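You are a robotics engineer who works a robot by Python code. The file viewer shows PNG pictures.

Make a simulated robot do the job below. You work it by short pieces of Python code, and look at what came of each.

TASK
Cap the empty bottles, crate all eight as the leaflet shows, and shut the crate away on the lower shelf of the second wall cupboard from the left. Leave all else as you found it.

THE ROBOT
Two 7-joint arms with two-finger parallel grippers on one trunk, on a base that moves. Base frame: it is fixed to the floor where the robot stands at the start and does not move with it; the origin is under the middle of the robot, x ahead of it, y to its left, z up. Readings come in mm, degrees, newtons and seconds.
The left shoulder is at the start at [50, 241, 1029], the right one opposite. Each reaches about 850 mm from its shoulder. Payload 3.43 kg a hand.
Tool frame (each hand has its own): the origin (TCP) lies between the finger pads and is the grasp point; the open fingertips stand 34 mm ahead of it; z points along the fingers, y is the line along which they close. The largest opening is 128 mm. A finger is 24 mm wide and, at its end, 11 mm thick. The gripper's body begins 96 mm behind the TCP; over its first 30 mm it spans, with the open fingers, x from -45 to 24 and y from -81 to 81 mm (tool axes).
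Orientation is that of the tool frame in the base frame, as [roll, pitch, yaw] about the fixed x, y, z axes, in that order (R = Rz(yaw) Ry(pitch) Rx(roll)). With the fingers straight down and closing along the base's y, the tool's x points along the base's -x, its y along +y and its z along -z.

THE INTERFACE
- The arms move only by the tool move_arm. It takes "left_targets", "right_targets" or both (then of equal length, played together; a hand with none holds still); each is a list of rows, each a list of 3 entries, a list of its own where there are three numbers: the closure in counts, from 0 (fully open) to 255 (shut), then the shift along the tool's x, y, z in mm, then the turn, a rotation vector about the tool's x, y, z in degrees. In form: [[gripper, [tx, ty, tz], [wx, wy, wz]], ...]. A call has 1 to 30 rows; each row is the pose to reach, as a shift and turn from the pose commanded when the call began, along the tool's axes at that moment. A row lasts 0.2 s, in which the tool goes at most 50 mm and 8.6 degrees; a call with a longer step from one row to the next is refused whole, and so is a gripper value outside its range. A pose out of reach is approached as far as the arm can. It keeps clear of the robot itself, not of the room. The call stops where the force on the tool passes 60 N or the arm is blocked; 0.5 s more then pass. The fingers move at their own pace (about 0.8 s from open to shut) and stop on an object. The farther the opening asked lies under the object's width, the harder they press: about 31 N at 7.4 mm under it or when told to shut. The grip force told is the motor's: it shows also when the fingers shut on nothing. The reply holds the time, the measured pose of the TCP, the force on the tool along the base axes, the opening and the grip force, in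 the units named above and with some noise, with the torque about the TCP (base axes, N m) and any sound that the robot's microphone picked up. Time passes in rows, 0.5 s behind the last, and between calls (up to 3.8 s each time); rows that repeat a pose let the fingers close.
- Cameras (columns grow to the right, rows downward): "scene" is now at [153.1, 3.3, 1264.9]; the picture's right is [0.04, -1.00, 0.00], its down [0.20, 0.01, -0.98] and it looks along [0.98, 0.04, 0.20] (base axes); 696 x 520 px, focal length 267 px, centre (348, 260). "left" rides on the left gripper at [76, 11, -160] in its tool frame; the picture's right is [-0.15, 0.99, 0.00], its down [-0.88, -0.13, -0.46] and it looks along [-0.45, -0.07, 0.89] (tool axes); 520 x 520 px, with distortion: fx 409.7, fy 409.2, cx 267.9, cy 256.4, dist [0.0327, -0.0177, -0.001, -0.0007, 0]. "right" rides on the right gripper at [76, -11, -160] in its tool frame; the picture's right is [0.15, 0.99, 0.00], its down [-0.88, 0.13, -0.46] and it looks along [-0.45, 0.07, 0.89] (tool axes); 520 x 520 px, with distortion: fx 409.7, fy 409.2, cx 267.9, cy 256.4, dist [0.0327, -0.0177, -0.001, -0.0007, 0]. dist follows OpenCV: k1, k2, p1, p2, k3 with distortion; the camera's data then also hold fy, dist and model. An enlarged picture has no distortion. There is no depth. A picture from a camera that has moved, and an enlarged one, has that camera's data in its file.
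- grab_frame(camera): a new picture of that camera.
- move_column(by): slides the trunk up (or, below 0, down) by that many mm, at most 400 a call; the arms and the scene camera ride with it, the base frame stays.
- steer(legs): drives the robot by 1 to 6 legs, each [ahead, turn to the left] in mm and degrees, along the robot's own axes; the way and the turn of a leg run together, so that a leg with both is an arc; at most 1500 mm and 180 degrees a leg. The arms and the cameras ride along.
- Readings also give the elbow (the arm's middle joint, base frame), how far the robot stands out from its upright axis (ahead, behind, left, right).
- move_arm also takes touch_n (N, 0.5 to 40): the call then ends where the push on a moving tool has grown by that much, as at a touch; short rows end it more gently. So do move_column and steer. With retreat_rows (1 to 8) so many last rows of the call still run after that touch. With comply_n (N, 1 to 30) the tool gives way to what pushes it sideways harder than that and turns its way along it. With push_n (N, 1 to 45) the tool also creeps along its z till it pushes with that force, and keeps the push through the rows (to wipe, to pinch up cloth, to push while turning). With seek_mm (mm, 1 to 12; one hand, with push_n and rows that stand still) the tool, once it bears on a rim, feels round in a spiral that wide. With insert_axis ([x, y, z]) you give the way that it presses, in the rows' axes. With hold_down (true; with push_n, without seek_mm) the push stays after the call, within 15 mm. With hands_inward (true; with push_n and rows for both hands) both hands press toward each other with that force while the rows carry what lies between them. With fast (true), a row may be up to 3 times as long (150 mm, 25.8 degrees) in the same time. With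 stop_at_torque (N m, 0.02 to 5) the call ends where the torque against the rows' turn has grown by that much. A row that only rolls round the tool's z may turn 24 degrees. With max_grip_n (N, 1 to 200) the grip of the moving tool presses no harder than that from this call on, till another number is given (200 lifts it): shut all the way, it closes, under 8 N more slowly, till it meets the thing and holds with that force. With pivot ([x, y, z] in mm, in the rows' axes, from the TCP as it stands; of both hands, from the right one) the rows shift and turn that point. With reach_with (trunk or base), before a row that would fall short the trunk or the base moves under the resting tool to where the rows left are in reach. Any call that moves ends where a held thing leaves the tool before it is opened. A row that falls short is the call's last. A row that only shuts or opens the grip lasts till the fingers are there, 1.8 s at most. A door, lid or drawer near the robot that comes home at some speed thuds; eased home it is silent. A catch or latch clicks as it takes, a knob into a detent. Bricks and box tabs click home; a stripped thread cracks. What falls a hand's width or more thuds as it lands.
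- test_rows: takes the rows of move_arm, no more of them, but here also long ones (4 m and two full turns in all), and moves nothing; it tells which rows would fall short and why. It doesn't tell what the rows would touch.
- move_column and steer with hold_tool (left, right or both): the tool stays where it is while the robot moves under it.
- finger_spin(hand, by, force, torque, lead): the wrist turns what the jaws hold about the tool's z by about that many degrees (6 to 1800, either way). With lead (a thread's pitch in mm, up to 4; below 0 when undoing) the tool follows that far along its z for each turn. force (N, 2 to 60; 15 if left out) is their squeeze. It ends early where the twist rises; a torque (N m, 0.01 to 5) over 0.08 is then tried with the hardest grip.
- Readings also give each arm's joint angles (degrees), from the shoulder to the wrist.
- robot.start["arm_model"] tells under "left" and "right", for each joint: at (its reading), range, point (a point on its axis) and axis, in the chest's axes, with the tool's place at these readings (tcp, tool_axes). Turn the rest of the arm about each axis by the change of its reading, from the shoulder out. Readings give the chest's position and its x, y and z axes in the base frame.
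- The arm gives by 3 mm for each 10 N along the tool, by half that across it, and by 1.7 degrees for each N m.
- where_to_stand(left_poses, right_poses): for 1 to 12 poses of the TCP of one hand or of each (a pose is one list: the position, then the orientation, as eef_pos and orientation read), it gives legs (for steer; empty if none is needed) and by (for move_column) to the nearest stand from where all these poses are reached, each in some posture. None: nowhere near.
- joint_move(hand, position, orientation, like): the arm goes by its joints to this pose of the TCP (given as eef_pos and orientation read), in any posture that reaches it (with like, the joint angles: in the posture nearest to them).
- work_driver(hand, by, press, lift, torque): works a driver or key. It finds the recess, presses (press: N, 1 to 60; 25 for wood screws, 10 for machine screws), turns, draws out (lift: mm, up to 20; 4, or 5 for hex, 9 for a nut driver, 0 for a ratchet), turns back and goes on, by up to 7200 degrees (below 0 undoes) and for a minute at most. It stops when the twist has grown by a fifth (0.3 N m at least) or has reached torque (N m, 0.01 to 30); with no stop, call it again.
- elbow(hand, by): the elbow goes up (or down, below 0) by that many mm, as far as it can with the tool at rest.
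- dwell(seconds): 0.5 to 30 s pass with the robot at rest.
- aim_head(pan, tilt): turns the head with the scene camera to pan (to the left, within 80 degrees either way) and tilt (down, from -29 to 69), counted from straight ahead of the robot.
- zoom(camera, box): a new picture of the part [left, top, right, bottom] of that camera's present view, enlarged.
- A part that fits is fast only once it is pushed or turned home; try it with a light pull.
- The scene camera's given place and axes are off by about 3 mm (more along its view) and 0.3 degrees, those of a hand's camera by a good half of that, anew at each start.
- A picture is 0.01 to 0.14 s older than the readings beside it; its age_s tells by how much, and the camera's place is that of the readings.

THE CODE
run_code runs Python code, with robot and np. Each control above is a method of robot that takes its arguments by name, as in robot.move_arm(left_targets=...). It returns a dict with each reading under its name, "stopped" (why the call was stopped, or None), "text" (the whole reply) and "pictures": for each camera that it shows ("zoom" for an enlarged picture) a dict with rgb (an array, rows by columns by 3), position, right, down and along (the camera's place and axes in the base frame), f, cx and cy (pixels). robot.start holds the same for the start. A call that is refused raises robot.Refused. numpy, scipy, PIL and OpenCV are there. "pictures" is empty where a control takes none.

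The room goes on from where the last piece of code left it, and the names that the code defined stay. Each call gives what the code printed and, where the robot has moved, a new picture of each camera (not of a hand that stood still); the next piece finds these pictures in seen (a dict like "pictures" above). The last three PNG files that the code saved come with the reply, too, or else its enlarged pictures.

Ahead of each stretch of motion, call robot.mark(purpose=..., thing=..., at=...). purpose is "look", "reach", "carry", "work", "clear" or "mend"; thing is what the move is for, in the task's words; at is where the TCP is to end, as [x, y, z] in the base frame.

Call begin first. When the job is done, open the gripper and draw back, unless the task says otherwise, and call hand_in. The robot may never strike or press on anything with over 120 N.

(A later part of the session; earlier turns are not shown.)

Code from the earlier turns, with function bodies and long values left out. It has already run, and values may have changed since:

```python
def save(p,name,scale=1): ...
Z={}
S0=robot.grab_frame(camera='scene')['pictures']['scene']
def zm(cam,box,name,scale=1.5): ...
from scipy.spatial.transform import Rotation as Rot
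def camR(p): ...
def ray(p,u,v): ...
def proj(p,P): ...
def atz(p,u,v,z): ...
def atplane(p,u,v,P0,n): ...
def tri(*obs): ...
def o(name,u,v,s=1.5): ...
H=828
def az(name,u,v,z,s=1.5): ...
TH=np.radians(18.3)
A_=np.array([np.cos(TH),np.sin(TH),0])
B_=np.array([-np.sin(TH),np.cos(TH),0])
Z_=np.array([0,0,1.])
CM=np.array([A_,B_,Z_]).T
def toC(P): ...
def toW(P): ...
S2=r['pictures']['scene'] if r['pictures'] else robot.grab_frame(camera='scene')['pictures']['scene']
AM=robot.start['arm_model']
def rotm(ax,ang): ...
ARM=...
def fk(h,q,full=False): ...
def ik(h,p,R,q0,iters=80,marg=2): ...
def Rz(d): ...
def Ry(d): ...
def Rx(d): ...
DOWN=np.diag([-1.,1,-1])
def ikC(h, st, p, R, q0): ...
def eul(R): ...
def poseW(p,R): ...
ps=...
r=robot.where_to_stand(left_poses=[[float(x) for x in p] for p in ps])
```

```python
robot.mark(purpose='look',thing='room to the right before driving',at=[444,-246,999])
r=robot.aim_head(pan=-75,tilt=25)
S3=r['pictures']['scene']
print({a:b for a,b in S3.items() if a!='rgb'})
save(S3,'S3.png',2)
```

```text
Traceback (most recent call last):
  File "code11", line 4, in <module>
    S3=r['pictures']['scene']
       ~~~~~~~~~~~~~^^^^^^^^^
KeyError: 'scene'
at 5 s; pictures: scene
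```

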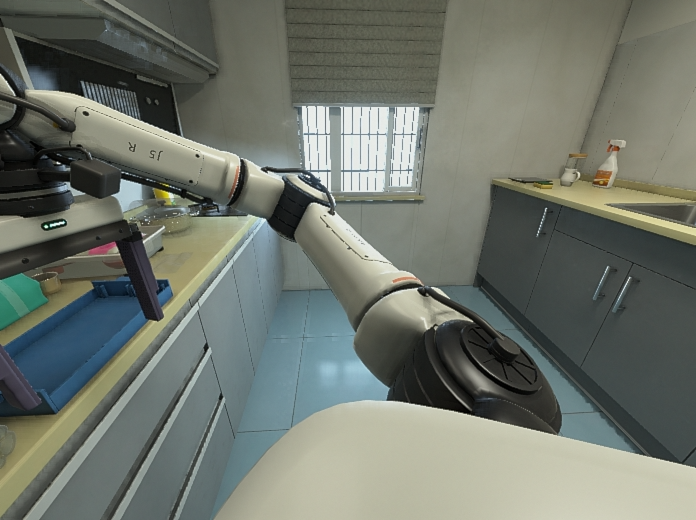

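```python
S3=seen['scene']
print([toC(atz(S3,*q,0)) for q in[(478,287),(660,465),(283,292),(235,432)]],[toC(atz(S3,*q,850)) for q in[(492,182),(690,235)]])
rng=np.random.default_rng(0)
def best(h,st,p,R,n=8,seed=None):
    m=ARM[h];out=[]
    for k in range(n):
        q0=(m['q0'] if seed is None else seed)+(0 if k==0 else rng.normal(0,35,7))
        q,e=ikC(h,st,p,R,np.clip(q0,m['lo']+3,m['hi']-3))
        if e<1: out.append((np.min(np.r_[q-m['lo'],m['hi']-q]),q))
    out.sort(key=lambda x:-x[0]); return out[0] if out else None
T={'long1':([630,183,920],DOWN),'long3':([630,230,920],DOWN),'long up':([630,230,1030],DOWN),'s1':([603,253,920],DOWN),'s3':([603,300,920],DOWN),'s5':([603,348,920],DOWN),'s5up':([603,348,1030],DOWN),
'back':([651,-568,920],Rz(-90)@DOWN),'front':([507,-568,920],Rz(-90)@DOWN),'far':([555,-712,920],DOWN),'farup':([555,-712,1010],DOWN),'near':([555,-424,920],DOWN),'cap4':([615,-676,1070],DOWN),'cap pick':([772,-46,865],DOWN)}
for st in [(140,-320,-45,1200),(140,-320,-55,1200),(100,-330,-55,1200)]:
    print(st)
    for k,(p,R) in T.items(): print('  ',k,best('left',st,p,R,5))
```

```text
[array([-1195.3, -2070.8,     0. ]), array([-1233.8,  -668. ,     0. ]), array([  503.4, -2084.5,     0. ]), array([ 525. , -900.6,    0. ])] [array([-1290.4, -2370.4,   850. ]), array([-1348.3, -1034.9,   850. ])]
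(140, -320, -45, 1200)
   long1 (np.float64(8.066737486196757), array([ 79.9, 138.9, -99.7,  87.9,  98.5, -74.1,  -7.9]))
   long3 (np.float64(8.625589812880435), array([ 97.6, 138.4, -95.9,  76.2,  84.7, -87.9, -16.8]))
   long up (np.float64(9.389208216819242), array([  94.6,  136.1,  -76.1,   75.4,   82.2, -105.6,  -17.2]))
   s1 (np.float64(12.64837936882924), array([  56.9,  134.4, -110.6,   74.5,  130.1,  -57.7,  -31.4]))
   s3 (np.float64(14.148869876401733), array([  74.1,  132.9, -108.9,   59. ,  116.4,  -70.5,  -35.3]))
   s5 (np.float64(21.20729355542224), array([  87.9,  125.8, -106.7,   35.4,  105.8,  -80.5,  -46.9]))
   s5up (np.float64(20.977385691592033), array([  60.1,  126. , -103.5,   33.8,  131.3,  -85. ,  -51.3]))
   back (np.float64(37.36201963482499), array([  94.9,   31.8, -105.9,   80.4,   96.5,  -77.6,    2.3]))
   front (np.float64(25.185649248539534), array([ 81.7,  27.5, -87.8, 101.2,  82.4, -89.8,  28.6]))
   far (np.float64(24.552059912746085), array([ 85.4,   1.6, -90.6,  50.5,  86.9, -86.6,  94.1]))
   farup (np.float64(24.222157029837852), array([ 99.1,   1.2, -99. ,  50.5, 102.6, -89.1,  93.5]))
   near (np.float64(19.751599115582252), array([ 103.9,   53.9, -115.2,  124.2,   89. ,  -74. ,  113.6]))
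   cap4 (np.float64(28.225908590554425), array([ 113.2,    5.5, -118.8,   50. ,  124.4,  -86.5,   82.4]))
   cap pick (np.float64(41.92794444319999), array([ 48.9, 105.1, -79.4,  90.2, 101.2, -60.9,  28.2]))
(140, -320, -55, 1200)
   long1 (np.float64(9.530342805942041), array([  42.9,  137.5, -121.1,   82.2,  152.9,  -46. ,  -39.2]))
   long3 (np.float64(6.956372550026401), array([  61.3,  140. , -119.5,   68.8,  134.2,  -58.7,  -35.4]))
   long up (np.float64(2.4987795989678148), array([ 101.3,  144.5,  -68.3,   68. ,   69.6, -112. ,  -27.3]))
   s1 (np.float64(6.612057286285534), array([  60. ,  140.4, -125.2,   66.1,  141.6,  -57.4,  -43.3]))
   s3 (np.float64(10.595127934496048), array([  70.6,  136.4, -127.9,   46.9,  139. ,  -67. ,  -50.2]))
   s5 None
   s5up None
   back (np.float64(33.40550366885685), array([ 90.8,  49.6, -99. ,  92.8,  90.1, -81.6,   8.1]))
   front (np.float64(32.255157451005616), array([ 90.2,  41.5, -98.5, 111.7,  87. , -82.2,  35.5]))
   far (np.float64(36.45564892001954), array([  96.6,   17.9, -110.5,   68.7,  103. ,  -75.3,  103. ]))
   farup (np.float64(31.61611948738735), array([ 109.3,   16.8, -115.4,   68.6,  114.7,  -79.6,  100.3]))
   near (np.float64(10.876158143903439), array([ 71.6,  72.5, -79.8, 133.1,  80.9, -88.3, 115.3]))
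   cap4 (np.float64(25.648575044952352), array([ 112.1,   25.8, -109. ,   68.2,  111.7,  -89.4,   93.9]))
   cap pick (np.float64(24.76483354543008), array([  91.1,  122.2, -108.3,   91.7,   88.8,  -72.7,   24.8]))
(100, -330, -55, 1200)
   long1 (np.float64(8.209692677791281), array([  65.6,  138.8, -111.3,   72.1,  122.3,  -62.6,  -23.4]))
   long3 (np.float64(7.542840560782622), array([113.2, 139.5, -81.1,  56.9,  61.7, -99.7, -31.4]))
   long up (np.float64(9.014544094732372), array([  91.9,  138. ,  -73.5,   55.9,   78.6, -103.8,  -28.6]))
   s1 (np.float64(9.616039670279463), array([  73. ,  137.4, -116.4,   54.4,  124.4,  -68.6,  -37.7]))
   s3 (np.float64(18.99229245593952), array([  82.2,  128. , -125. ,   27.6,  129.5,  -76.7,  -51.7]))
   s5 None
   s5up None
   back (np.float64(26.835089545599217), array([ 80.4,  51.7, -84. ,  87.3,  84.2, -88.2,   0.4]))
   front (np.float64(25.556724237019225), array([ 79.8,  47. , -85.6, 109.8,  82.4, -89.4,  27.6]))
   far (np.float64(28.110660489964218), array([ 84.8,  23.1, -89.2,  66.2,  86.1, -86.9,  98.2]))
   farup (np.float64(24.337372193076803), array([ 98.2,  22.9, -95.8,  66.1,  98. , -90.7,  97.9]))
   near (np.float64(15.56897140829875), array([ 71.4,  77.2, -79.2, 128.4,  82.2, -86.8, 106. ]))
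   cap4 (np.float64(15.418626937487957), array([101.1,  29.4, -89.5,  63.6,  96.1, -99.6,  89.8]))
   cap pick (np.float64(32.895305082823725), array([  79.5,  114.1, -104.6,   79.9,   99.1,  -67.1,   18.4]))
at 5 s; pictures: none, as the robot has not moved
```

```python
def legs_end(x,y,hd,legs):
    for d,t in legs:
        if abs(t)<1e-6: c=d
        else: c=d*np.sin(np.radians(t/2))/np.radians(t/2)
        x+=c*np.cos(np.radians(hd+t/2));y+=c*np.sin(np.radians(hd+t/2));hd+=t
    return x,y,hd
def wts(L=None,R=None,cur=(-1.6,0,0.1)):
    kw={}
    if L: kw['left_poses']=[[float(x) for x in poseW(*p)] for p in L]
    if R: kw['right_poses']=[[float(x) for x in poseW(*p)] for p in R]
    r=robot.where_to_stand(**kw)
    if r.get('legs') is None: print('None');return
    x,y,hd=legs_end(*cur,r['legs']); print(r['legs'],r['by'],toC([x,y,0]),hd-18.3)
wts([T['long1'],T['back']])
wts([T['long3'],T['back'],T['front']])
wts([T['s1'],T['far']])
wts([T['s5'],T['near']])
wts([T['far']])
wts([([850,-100,900],DOWN)])
FWD=Ry(-90)@DOWN
print(FWD)
wts([([800,-100,1610],FWD)],[([800,-460,1610],FWD)])
wts([([900,-100,1610],FWD)],[([900,-460,1610],FWD)])
wts([([950,-100,1610],FWD)],[([950,-460,1610],FWD)])
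```

```text
[[0.0, -45.0], [318.2, 0.0], [0.0, 15.0]] 100.0 [ 142.  -283.5    0. ] -48.2
[[0.0, -45.0], [318.2, 0.0], [0.0, 15.0]] 100.0 [ 142.  -283.5    0. ] -48.2
[[0.0, -33.7], [270.4, 0.0], [0.0, -26.3]] 100.0 [ 165.3 -212.3    0. ] -78.2
[[0.0, -33.7], [270.4, 0.0], [0.0, 18.7]] 0.0 [ 165.3 -212.3    0. ] -33.2
[[0.0, -60.3], [604.7, 0.0], [0.0, 60.3]] 0.0 [ 119.  -592.1    0. ] -18.2
[[0.0, -33.7], [270.4, 0.0], [0.0, 3.7]] 0.0 [ 165.3 -212.3    0. ] -48.2
[[-0.  0.  1.]
 [ 0.  1.  0.]
 [-1.  0. -0.]]
code13:10: UserWarning: Gimbal lock detected. Setting third angle to zero since it is not possible to uniquely determine all angles.
  if L: kw['left_poses']=[[float(x) for x in poseW(*p)] for p in L]
code13:11: UserWarning: Gimbal lock detected. Setting third angle to zero since it is not possible to uniquely determine all angles.
  if R: kw['right_poses']=[[float(x) for x in poseW(*p)] for p in R]
[[0.0, -33.7], [270.4, 0.0], [0.0, 48.7]] 200.0 [ 165.3 -212.3    0. ] -3.1999999999999993
None
None
at 5 s; pictures: scene
```

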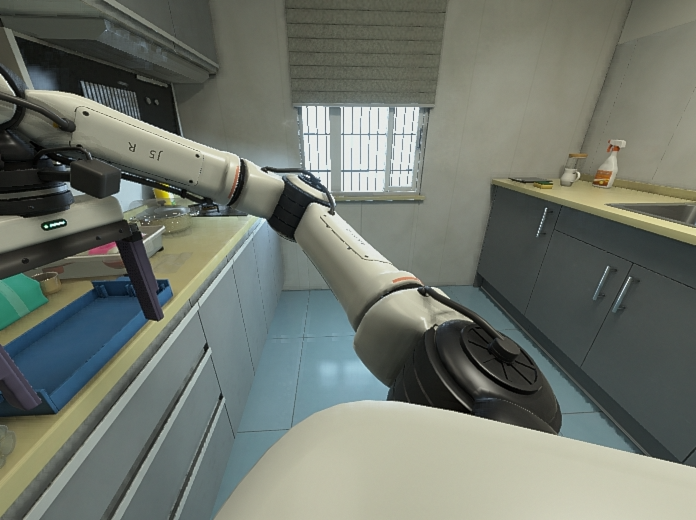

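```python
import warnings; warnings.filterwarnings('ignore')
ST={}
def upd(r):
    for k,v in r.items():
        if k not in('pictures','text'): ST[k]=v
    return r
def pose(h):
    return toC(ST[h+'_eef_pos']), CM.T@Rot.from_euler('xyz',ST[h+'_orientation'],degrees=True).as_matrix()
def stand():
    x,y,hd=ST['robot x, y, heading']; c=toC(ST['chest position']); return np.array([c[0],c[1],hd-18.3,c[2]])
def cam(n): return robot.grab_frame(camera=n)['pictures'][n]
robot.mark(purpose='reach',thing='working height for the dividers',at=[426,209,1160])
upd(robot.aim_head(pan=10,tilt=40))
r=upd(robot.move_column(by=160)); print(r['text'])
S4=cam('scene');L4=cam('left');R4=cam('right')
for p in (S4,L4,R4): print(p['position'],p['along']*100)
```

```text
time_s: 9.3
left_eef_pos: [426.8, 209.9, 1158.5]
left_orientation: [179.9, 0.0, -180.0]
left_ft_force: [-0.2, -0.2, -0.8]
left_torque: [-0.04, -0.01, 0.02]
left_width: 127.6
left_finger_force: 0.2
left_joint angles: [106.4, 42.5, -73.4, 97.9, 107.3, -115.1, 61.2]
left_elbow: [279.3, 436.8, 1262.0]
right_eef_pos: [443.8, -246.5, 1158.4]
right_orientation: [-180.0, 0.1, 179.8]
right_ft_force: [-0.6, 0.2, 0.3]
right_torque: [-0.02, -0.06, -0.02]
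right_width: 127.6
right_finger_force: 0.0
right_joint angles: [107.7, 46.0, -76.1, 94.0, -74.5, 115.1, -126.9]
right_elbow: [266.5, -451.5, 1263.6]
trunk travel left (down, up): [-360.0, 41.0]
robot x, y, heading: [-1.6, -0.0, 0.1]
stands out: [492.0, 280.0, 505.0, 519.0]
chest position: [0.1, -0.1, 1189.0]
chest axes: [[1.0, 0.0, -0.0001], [0.0, 1.0, 0.0], [0.0001, 0.0, 1.0]]
head pan, tilt: [10.1, 40.1]
[ 153.8   14.8 1343.7] [ 75.3  13.4 -64.4]
[ 351.4  220.2 1318.5] [ 45.1  -6.7 -89. ]
[ 368.6 -258.7 1319.1] [ 45.2   6.7 -89. ]
at 9 s; pictures: scene, right, left
```

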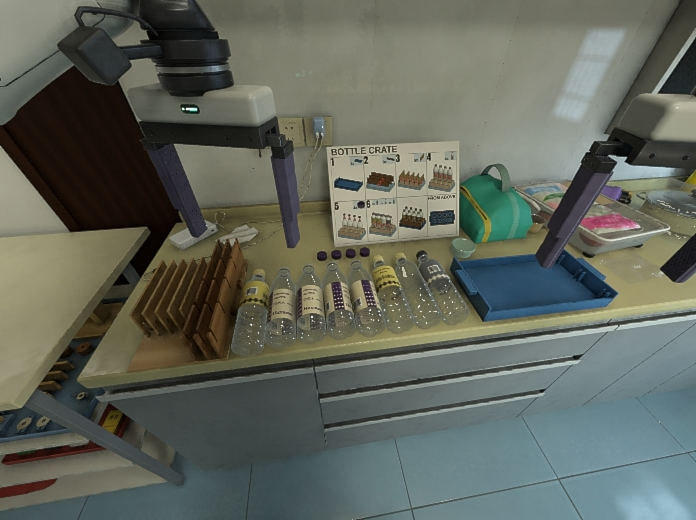

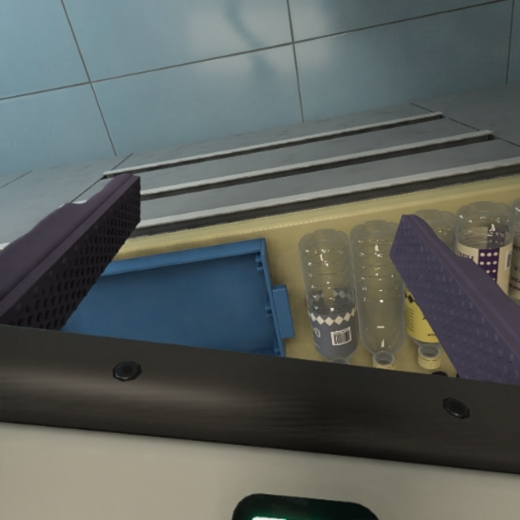

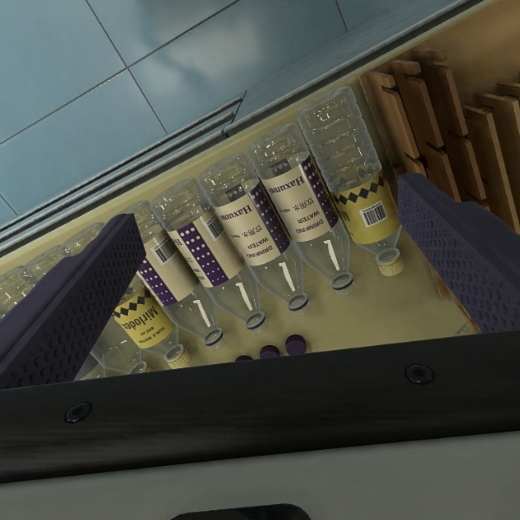

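```python
zm('scene',[120,232,260,372],'rack2',2)
zm('scene',[445,230,625,335],'tray2',2)
zm('left',[350,30,520,230],'l4a',2)
zm('left',[180,220,420,380],'l4b',2)
zm('right',[200,220,320,370],'r4a',2)
print(Z['rack2']['rgb'].shape)
save(Z['rack2'],'rack2.png',2);save(Z['l4a'],'l4a.png',2);save(Z['l4b'],'l4b.png',2)
```

```text
(520, 696, 3)
at 9 s; pictures: rack2.png, l4a.png, l4b.png
```

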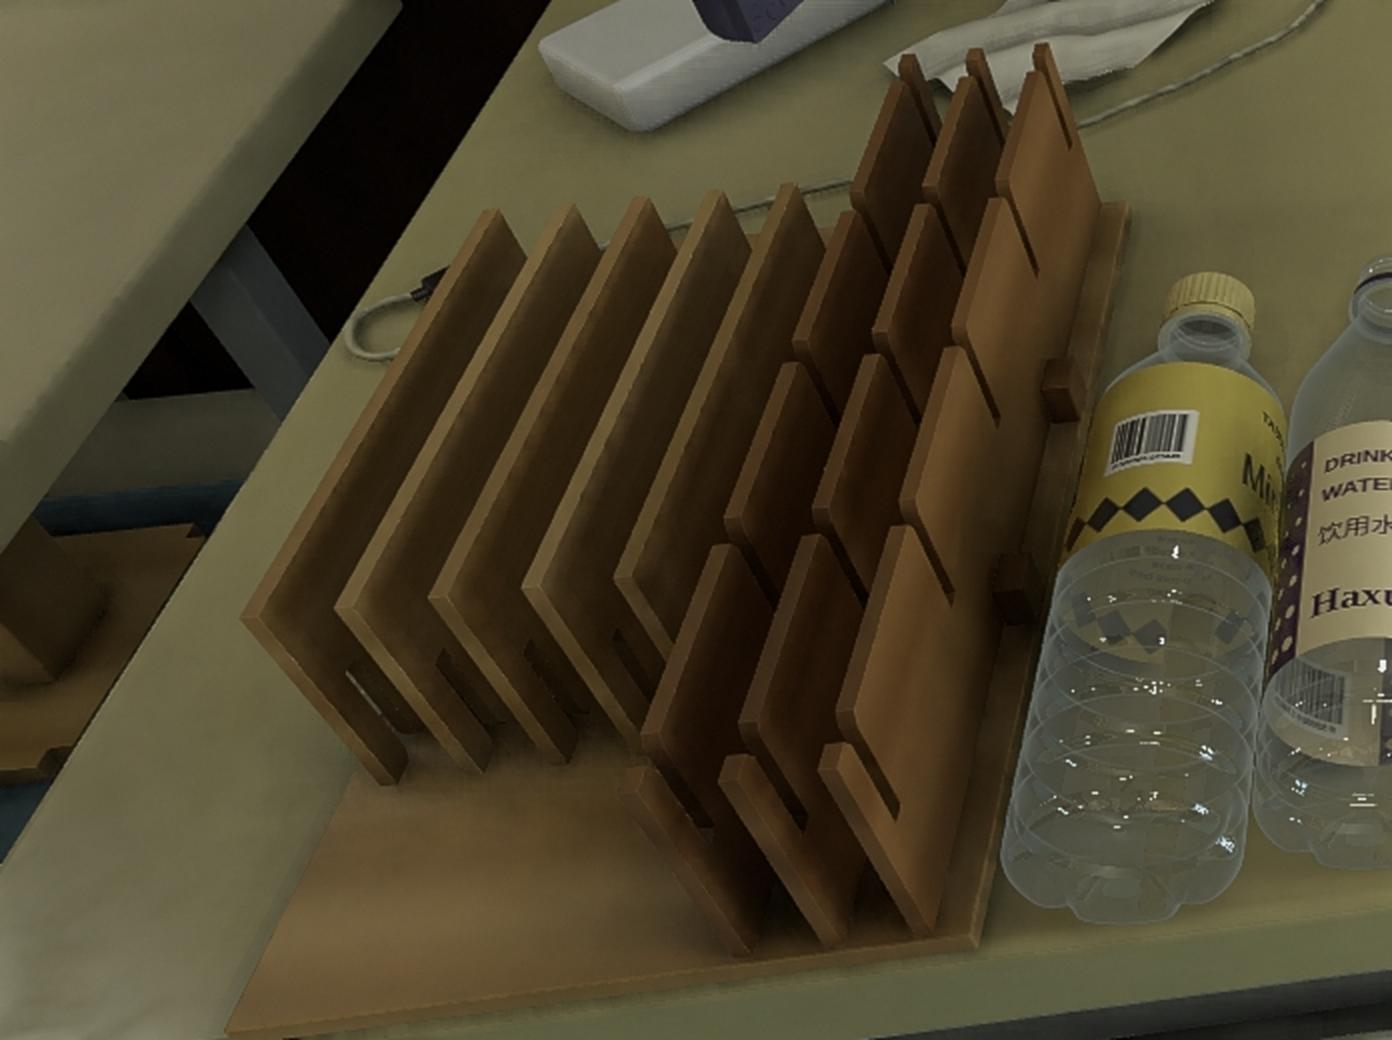

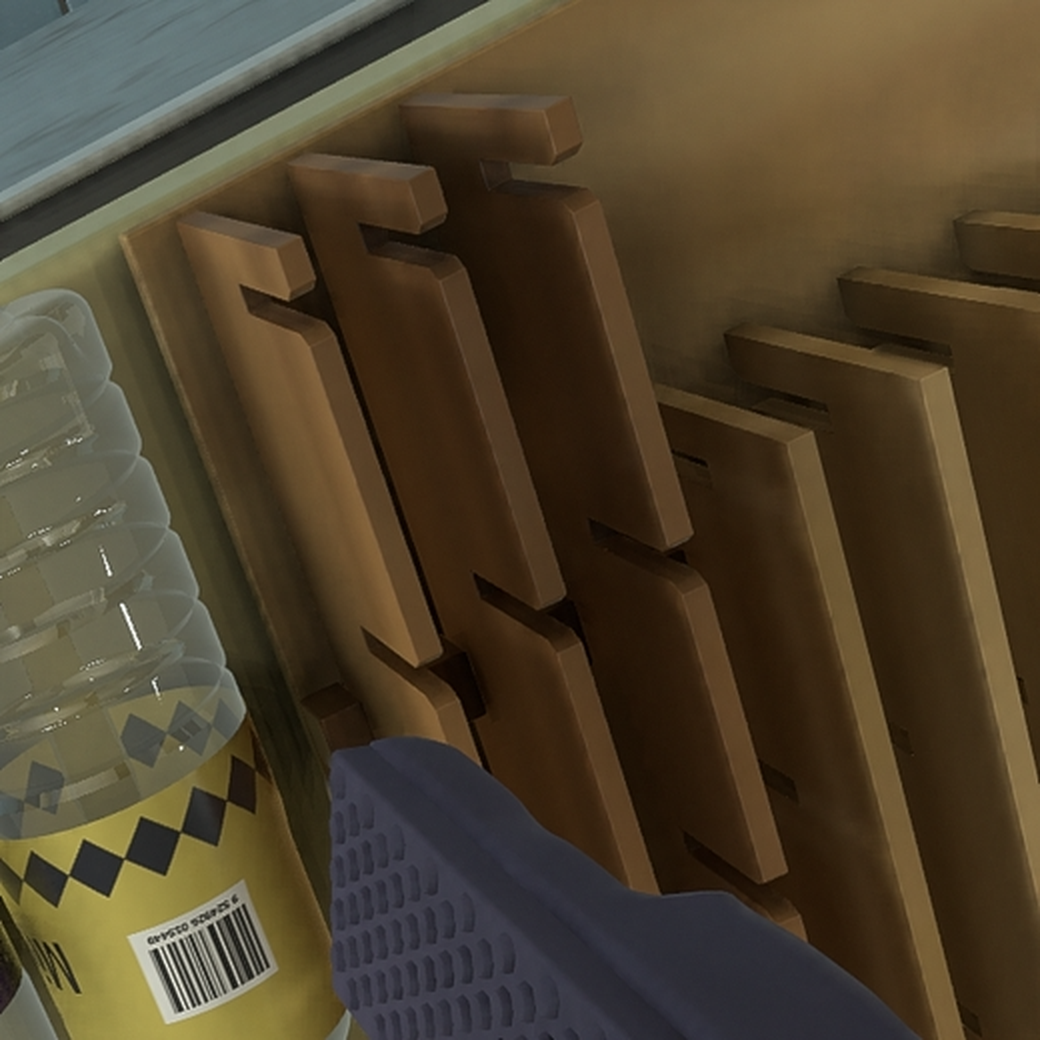

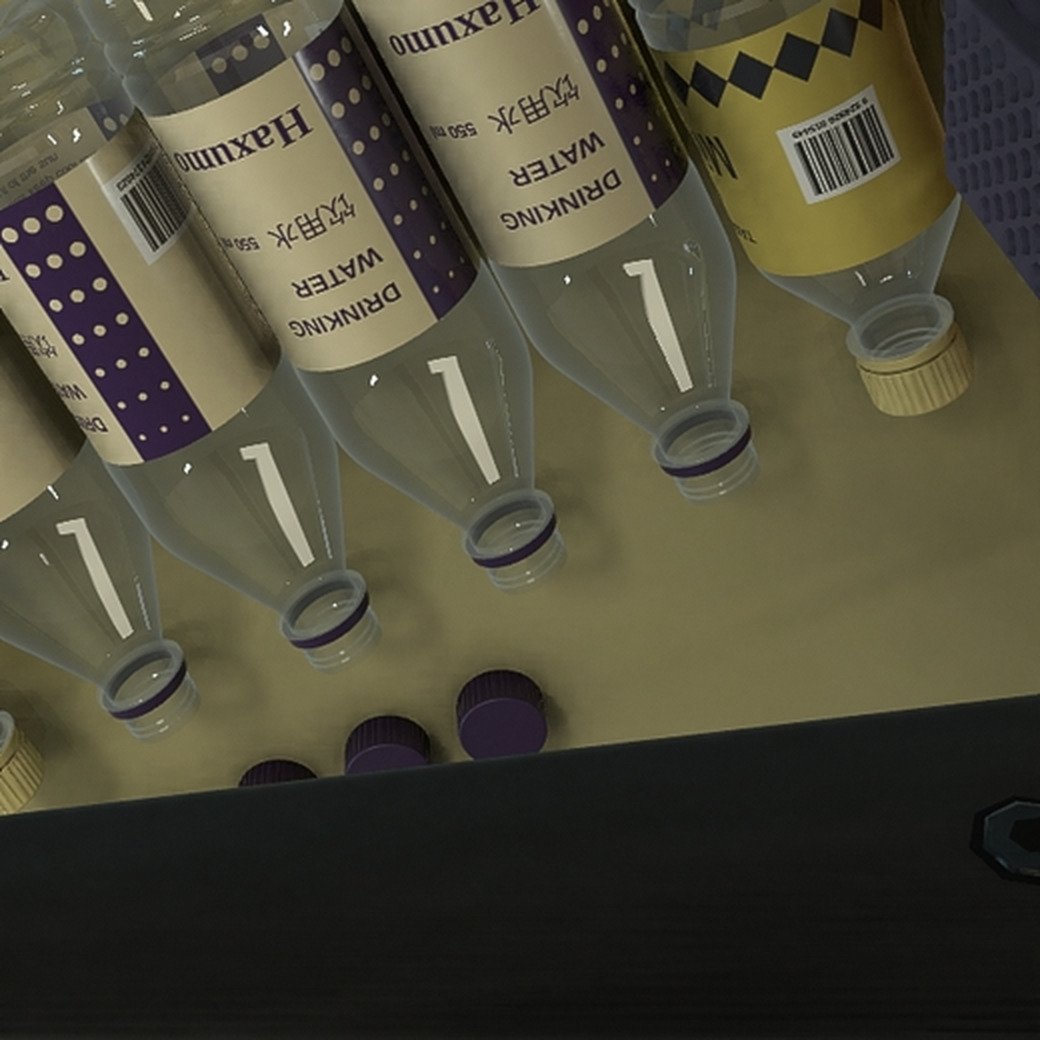

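View /workdir/runs/start0/tray2.png

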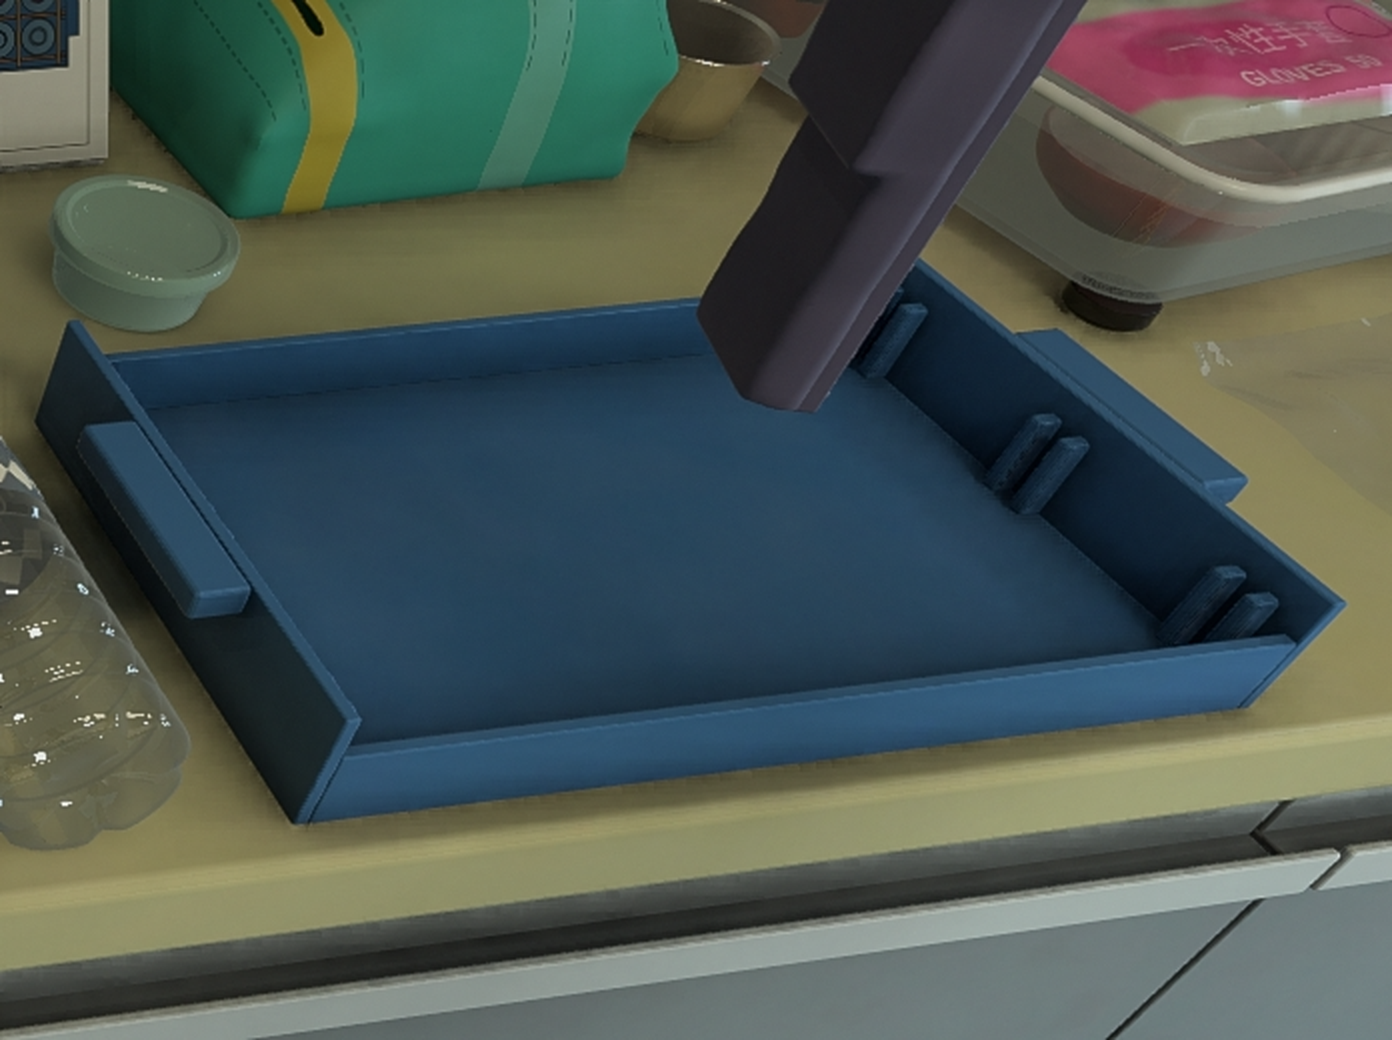

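View /workdir/runs/start0/r4a.png

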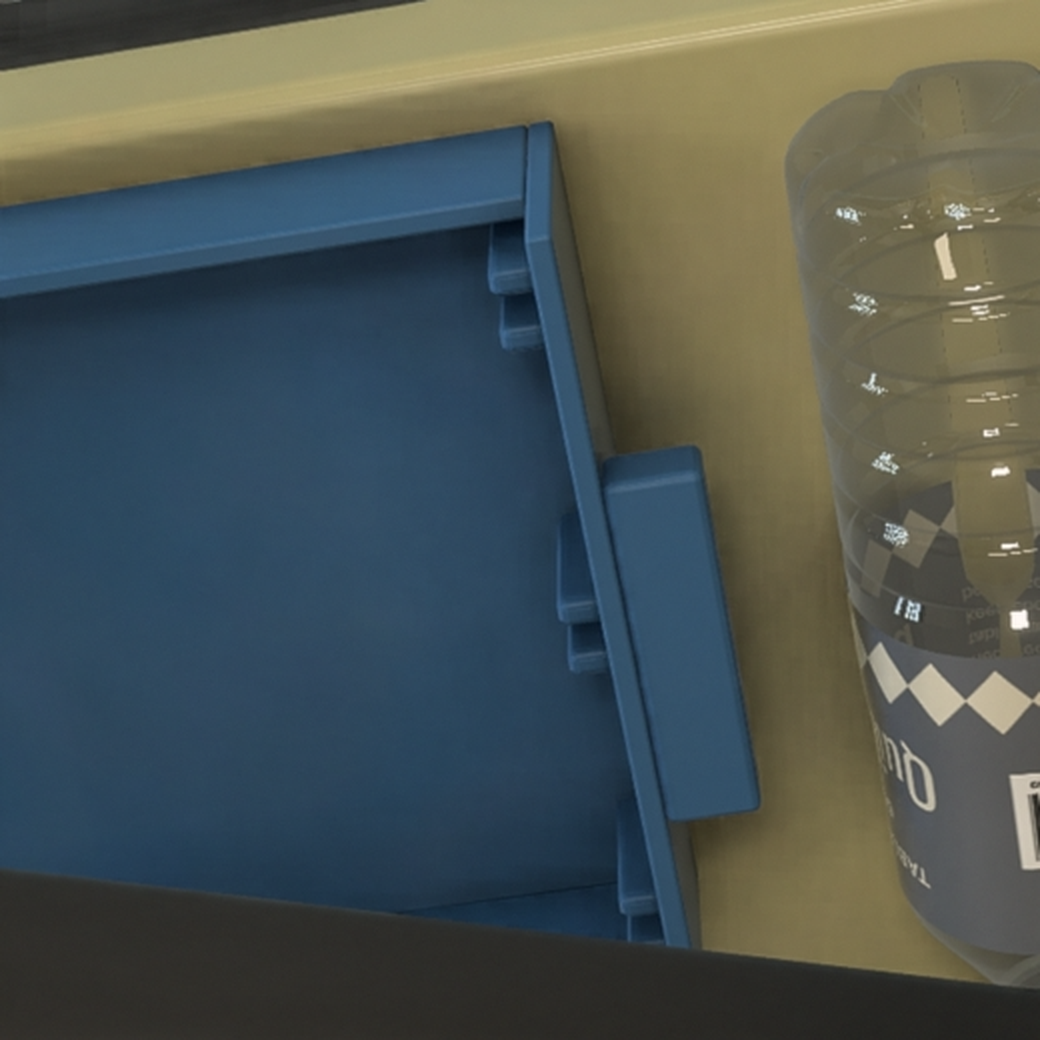

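```python
SC={'rack1':1.5,'bott1':1.5,'tray1':1.5,'r0a':1.5,'l0a':1.5}
def o(name,u,v): s=SC.get(name,2); return (Z[name],u/s,v/s)
def T3(*obs):
    X,e=tri(*[o(*x) for x in obs]); return toC(X),e
def az(name,u,v,z): return toC(atz(*o(name,u,v),z))
def ap(name,u,v,ax,val):
    n=CM[:,ax]; return toC(atplane(*o(name,u,v),n*val,n))
print('L1 nr',T3(('rack2',836,772),('l4a',281,239),('l0a',514,309)))
print('L2 nr',T3(('rack2',736,785),('l4a',408,175),('l0a',667,234)))
print('L3 nr',T3(('rack2',638,797),('l4a',546,106)))
print('S1 nr',T3(('rack2',630,581),('l4a',788,442),('rack1',278,359)))
print('S2 nr',T3(('rack2',541,591),('l4a',920,379),('rack1',198,373)))
print('L1 bottom',T3(('rack2',928,936),('l4a',177,222),('l0a',356,269)))
print('S2 bottom',T3(('l4a',724,337),('rack2',650,762)))
for z in (913,):
  print('near', [az('rack2',*q,z) for q in[(836,772),(819,768),(736,785),(638,797),(630,581),(614,577),(541,591),(446,601),(352,611),(259,621)]])
  print('far', [az('rack2',*q,z) for q in[(1048,44),(1036,44),(981,49),(915,55),(794,183),(723,191),(647,197),(575,203),(498,209)]])
  print('slots',[az('rack2',*q,z) for q in[(845,745),(857,711),(909,527),(917,500),(960,347),(967,327),(1006,198),(1011,181),(1040,71),(1044,58)]])
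print('tray',T3(('tray2',347,723),('r4a',551,240),('tray1',316,480),('r0a',294,485)),T3(('tray2',294,823),('r4a',553,122),('tray1',286,572),('r0a',296,369)))
print('handle',T3(('tray2',197,597),('r4a',699,477)),T3(('tray2',87,428),('r4a',760,806)))
```

```text
L1 nr (array([474.2, 183.3, 914. ]), [1.6, 1.4, 0.8])
L2 nr (array([474.1, 206.6, 914.1]), [1.1, 0.7, 0.8])
L3 nr (array([475.3, 230.8, 912.5]), [1.1, 1.1])
S1 nr (array([549.3, 256. , 910.1]), [1.0, 1.0, 0.6])
S2 nr (array([549. , 279.3, 910.4]), [1.1, 1.1, 0.5])
L1 bottom (array([475. , 183.1, 835.7]), [0.5, 0.4, 0.7])
S2 bottom (array([549.4, 280.1, 830.9]), [0.0, 0.0])
near [array([475.8, 182.3, 913. ]), array([477.6, 186.9, 913. ]), array([475.4, 206.2, 913. ]), array([475.2, 229.4, 913. ]), array([547.9, 254. , 913. ]), array([550. , 258.9, 913. ]), array([547.7, 277.1, 913. ]), array([547.8, 301.5, 913. ]), array([547.8, 325.4, 913. ]), array([547.7, 348.8, 913. ])]
far [array([795.6, 183.5, 913. ]), array([796.2, 188. , 913. ]), array([795.8, 207.7, 913. ]), array([795.4, 231.3, 913. ]), array([723.1, 255.7, 913. ]), array([722. , 278.5, 913. ]), array([722.4, 303.1, 913. ]), array([722.5, 326.2, 913. ]), array([722.9, 350.8, 913. ])]
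slots [array([483.8, 182.1, 913. ]), array([494.2, 181.6, 913. ]), array([557.2, 182.2, 913. ]), array([567.4, 182.2, 913. ]), array([631.1, 182.9, 913. ]), array([640.2, 182.5, 913. ]), array([704.4, 182.2, 913. ]), array([713.6, 182.3, 913. ]), array([778.3, 183.5, 913. ]), array([786.6, 183.5, 913. ])]
tray (array([ 489. , -404.2,  875.4]), [0.8, 1.0, 1.2, 1.0]) (array([ 487.8, -403.8,  828.4]), [0.3, 0.9, 1.0, 0.5])
handle (array([ 542.3, -386.1,  874.6]), [0.6, 0.6]) (array([ 617.5, -385.6,  876.9]), [0.2, 0.2])
at 9 s; pictures: none, as the robot has not moved
```

```python
def legs_to(a,b,hd):
    x,y,h=ST['robot x, y, heading']; t=toW([a,b,0]); d=t[:2]-[x,y]; ang=np.degrees(np.arctan2(d[1],d[0]))
    return [[0,float(ang-h)],[float(np.linalg.norm(d)),0],[0,float(hd+18.3-ang)]]
lg=legs_to(148,-320,-45);print(lg)
robot.mark(purpose='reach',thing='stand between the dividers and the crate tray',at=[float(x) for x in toW([597,-473,1160])])
r=upd(robot.steer(legs=lg)); print(r['text']); print(stand(),pose('left')[0])
upd(robot.aim_head(pan=22,tilt=50))
```

```text
[[0, -46.79025609268295], [353.66330906827443, 0], [0, 19.99025609268295]]
time_s: 14.9
left_eef_pos: [719.9, -264.1, 1159.8]
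left_orientation: [-179.9, 0.1, 153.3]
left_ft_force: [-0.9, -0.1, -0.5]
left_torque: [0.03, 0.01, 0.02]
left_width: 127.6
left_finger_force: 0.1
left_joint angles: [106.4, 42.4, -73.3, 97.9, 107.3, -115.1, 61.2]
left_elbow: [692.5, 2.2, 1263.5]
right_eef_pos: [531.1, -679.9, 1159.7]
right_orientation: [179.9, 0.1, 153.3]
right_ft_force: [-0.7, 0.7, 0.6]
right_torque: [0.04, -0.02, 0.01]
right_width: 127.6
right_finger_force: 0.1
right_joint angles: [107.7, 45.8, -76.0, 93.9, -74.5, 115.3, -126.8]
right_elbow: [283.1, -781.4, 1265.4]
trunk travel left (down, up): [-360.0, 41.0]
robot x, y, heading: [245.6, -260.9, -26.7]
stands out: [492.0, 280.0, 505.0, 519.0]
chest position: [246.8, -260.6, 1188.7]
chest axes: [[0.8932, -0.4497, 0.0], [0.4497, 0.8932, 0.0005], [-0.0002, -0.0005, 1.0]]
head pan, tilt: [10.1, 40.1]
[ 152.5 -324.9  -45.  1188.7] [ 600.6 -476.8 1159.8]
at 16 s; pictures: scene, right, left
```

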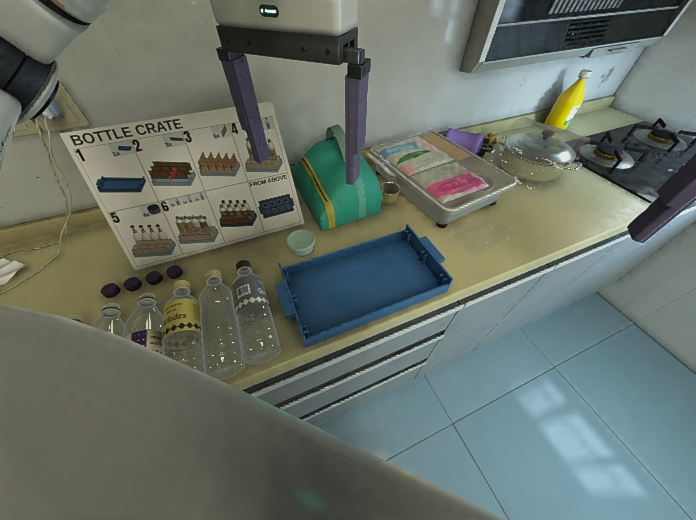

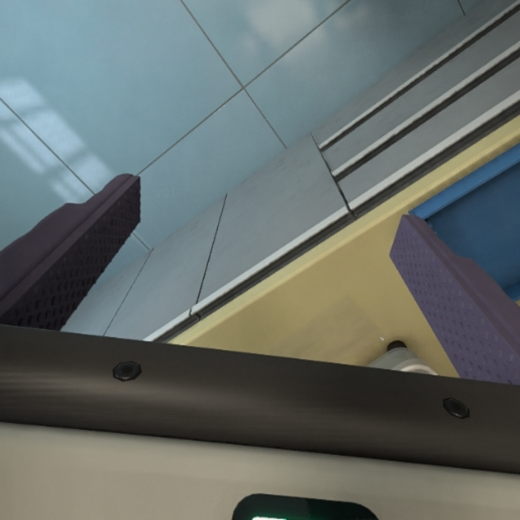

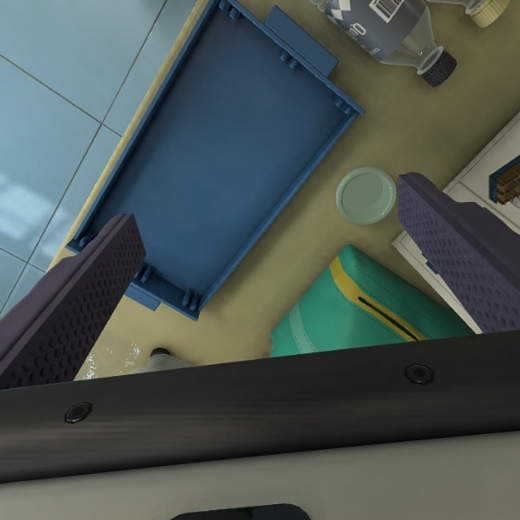

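```python
zm('scene',[385,220,465,305],'tR',2)
zm('scene',[268,260,368,350],'tL',2)
zm('left',[205,0,375,130],'lL',2)
zm('left',[60,195,220,335],'lR',2)
save(Z['tR'],'tR.png',2);save(Z['tL'],'tL.png',2);save(Z['lL'],'lL.png',2)
```

```text
at 16 s; pictures: tR.png, tL.png, lL.png
```

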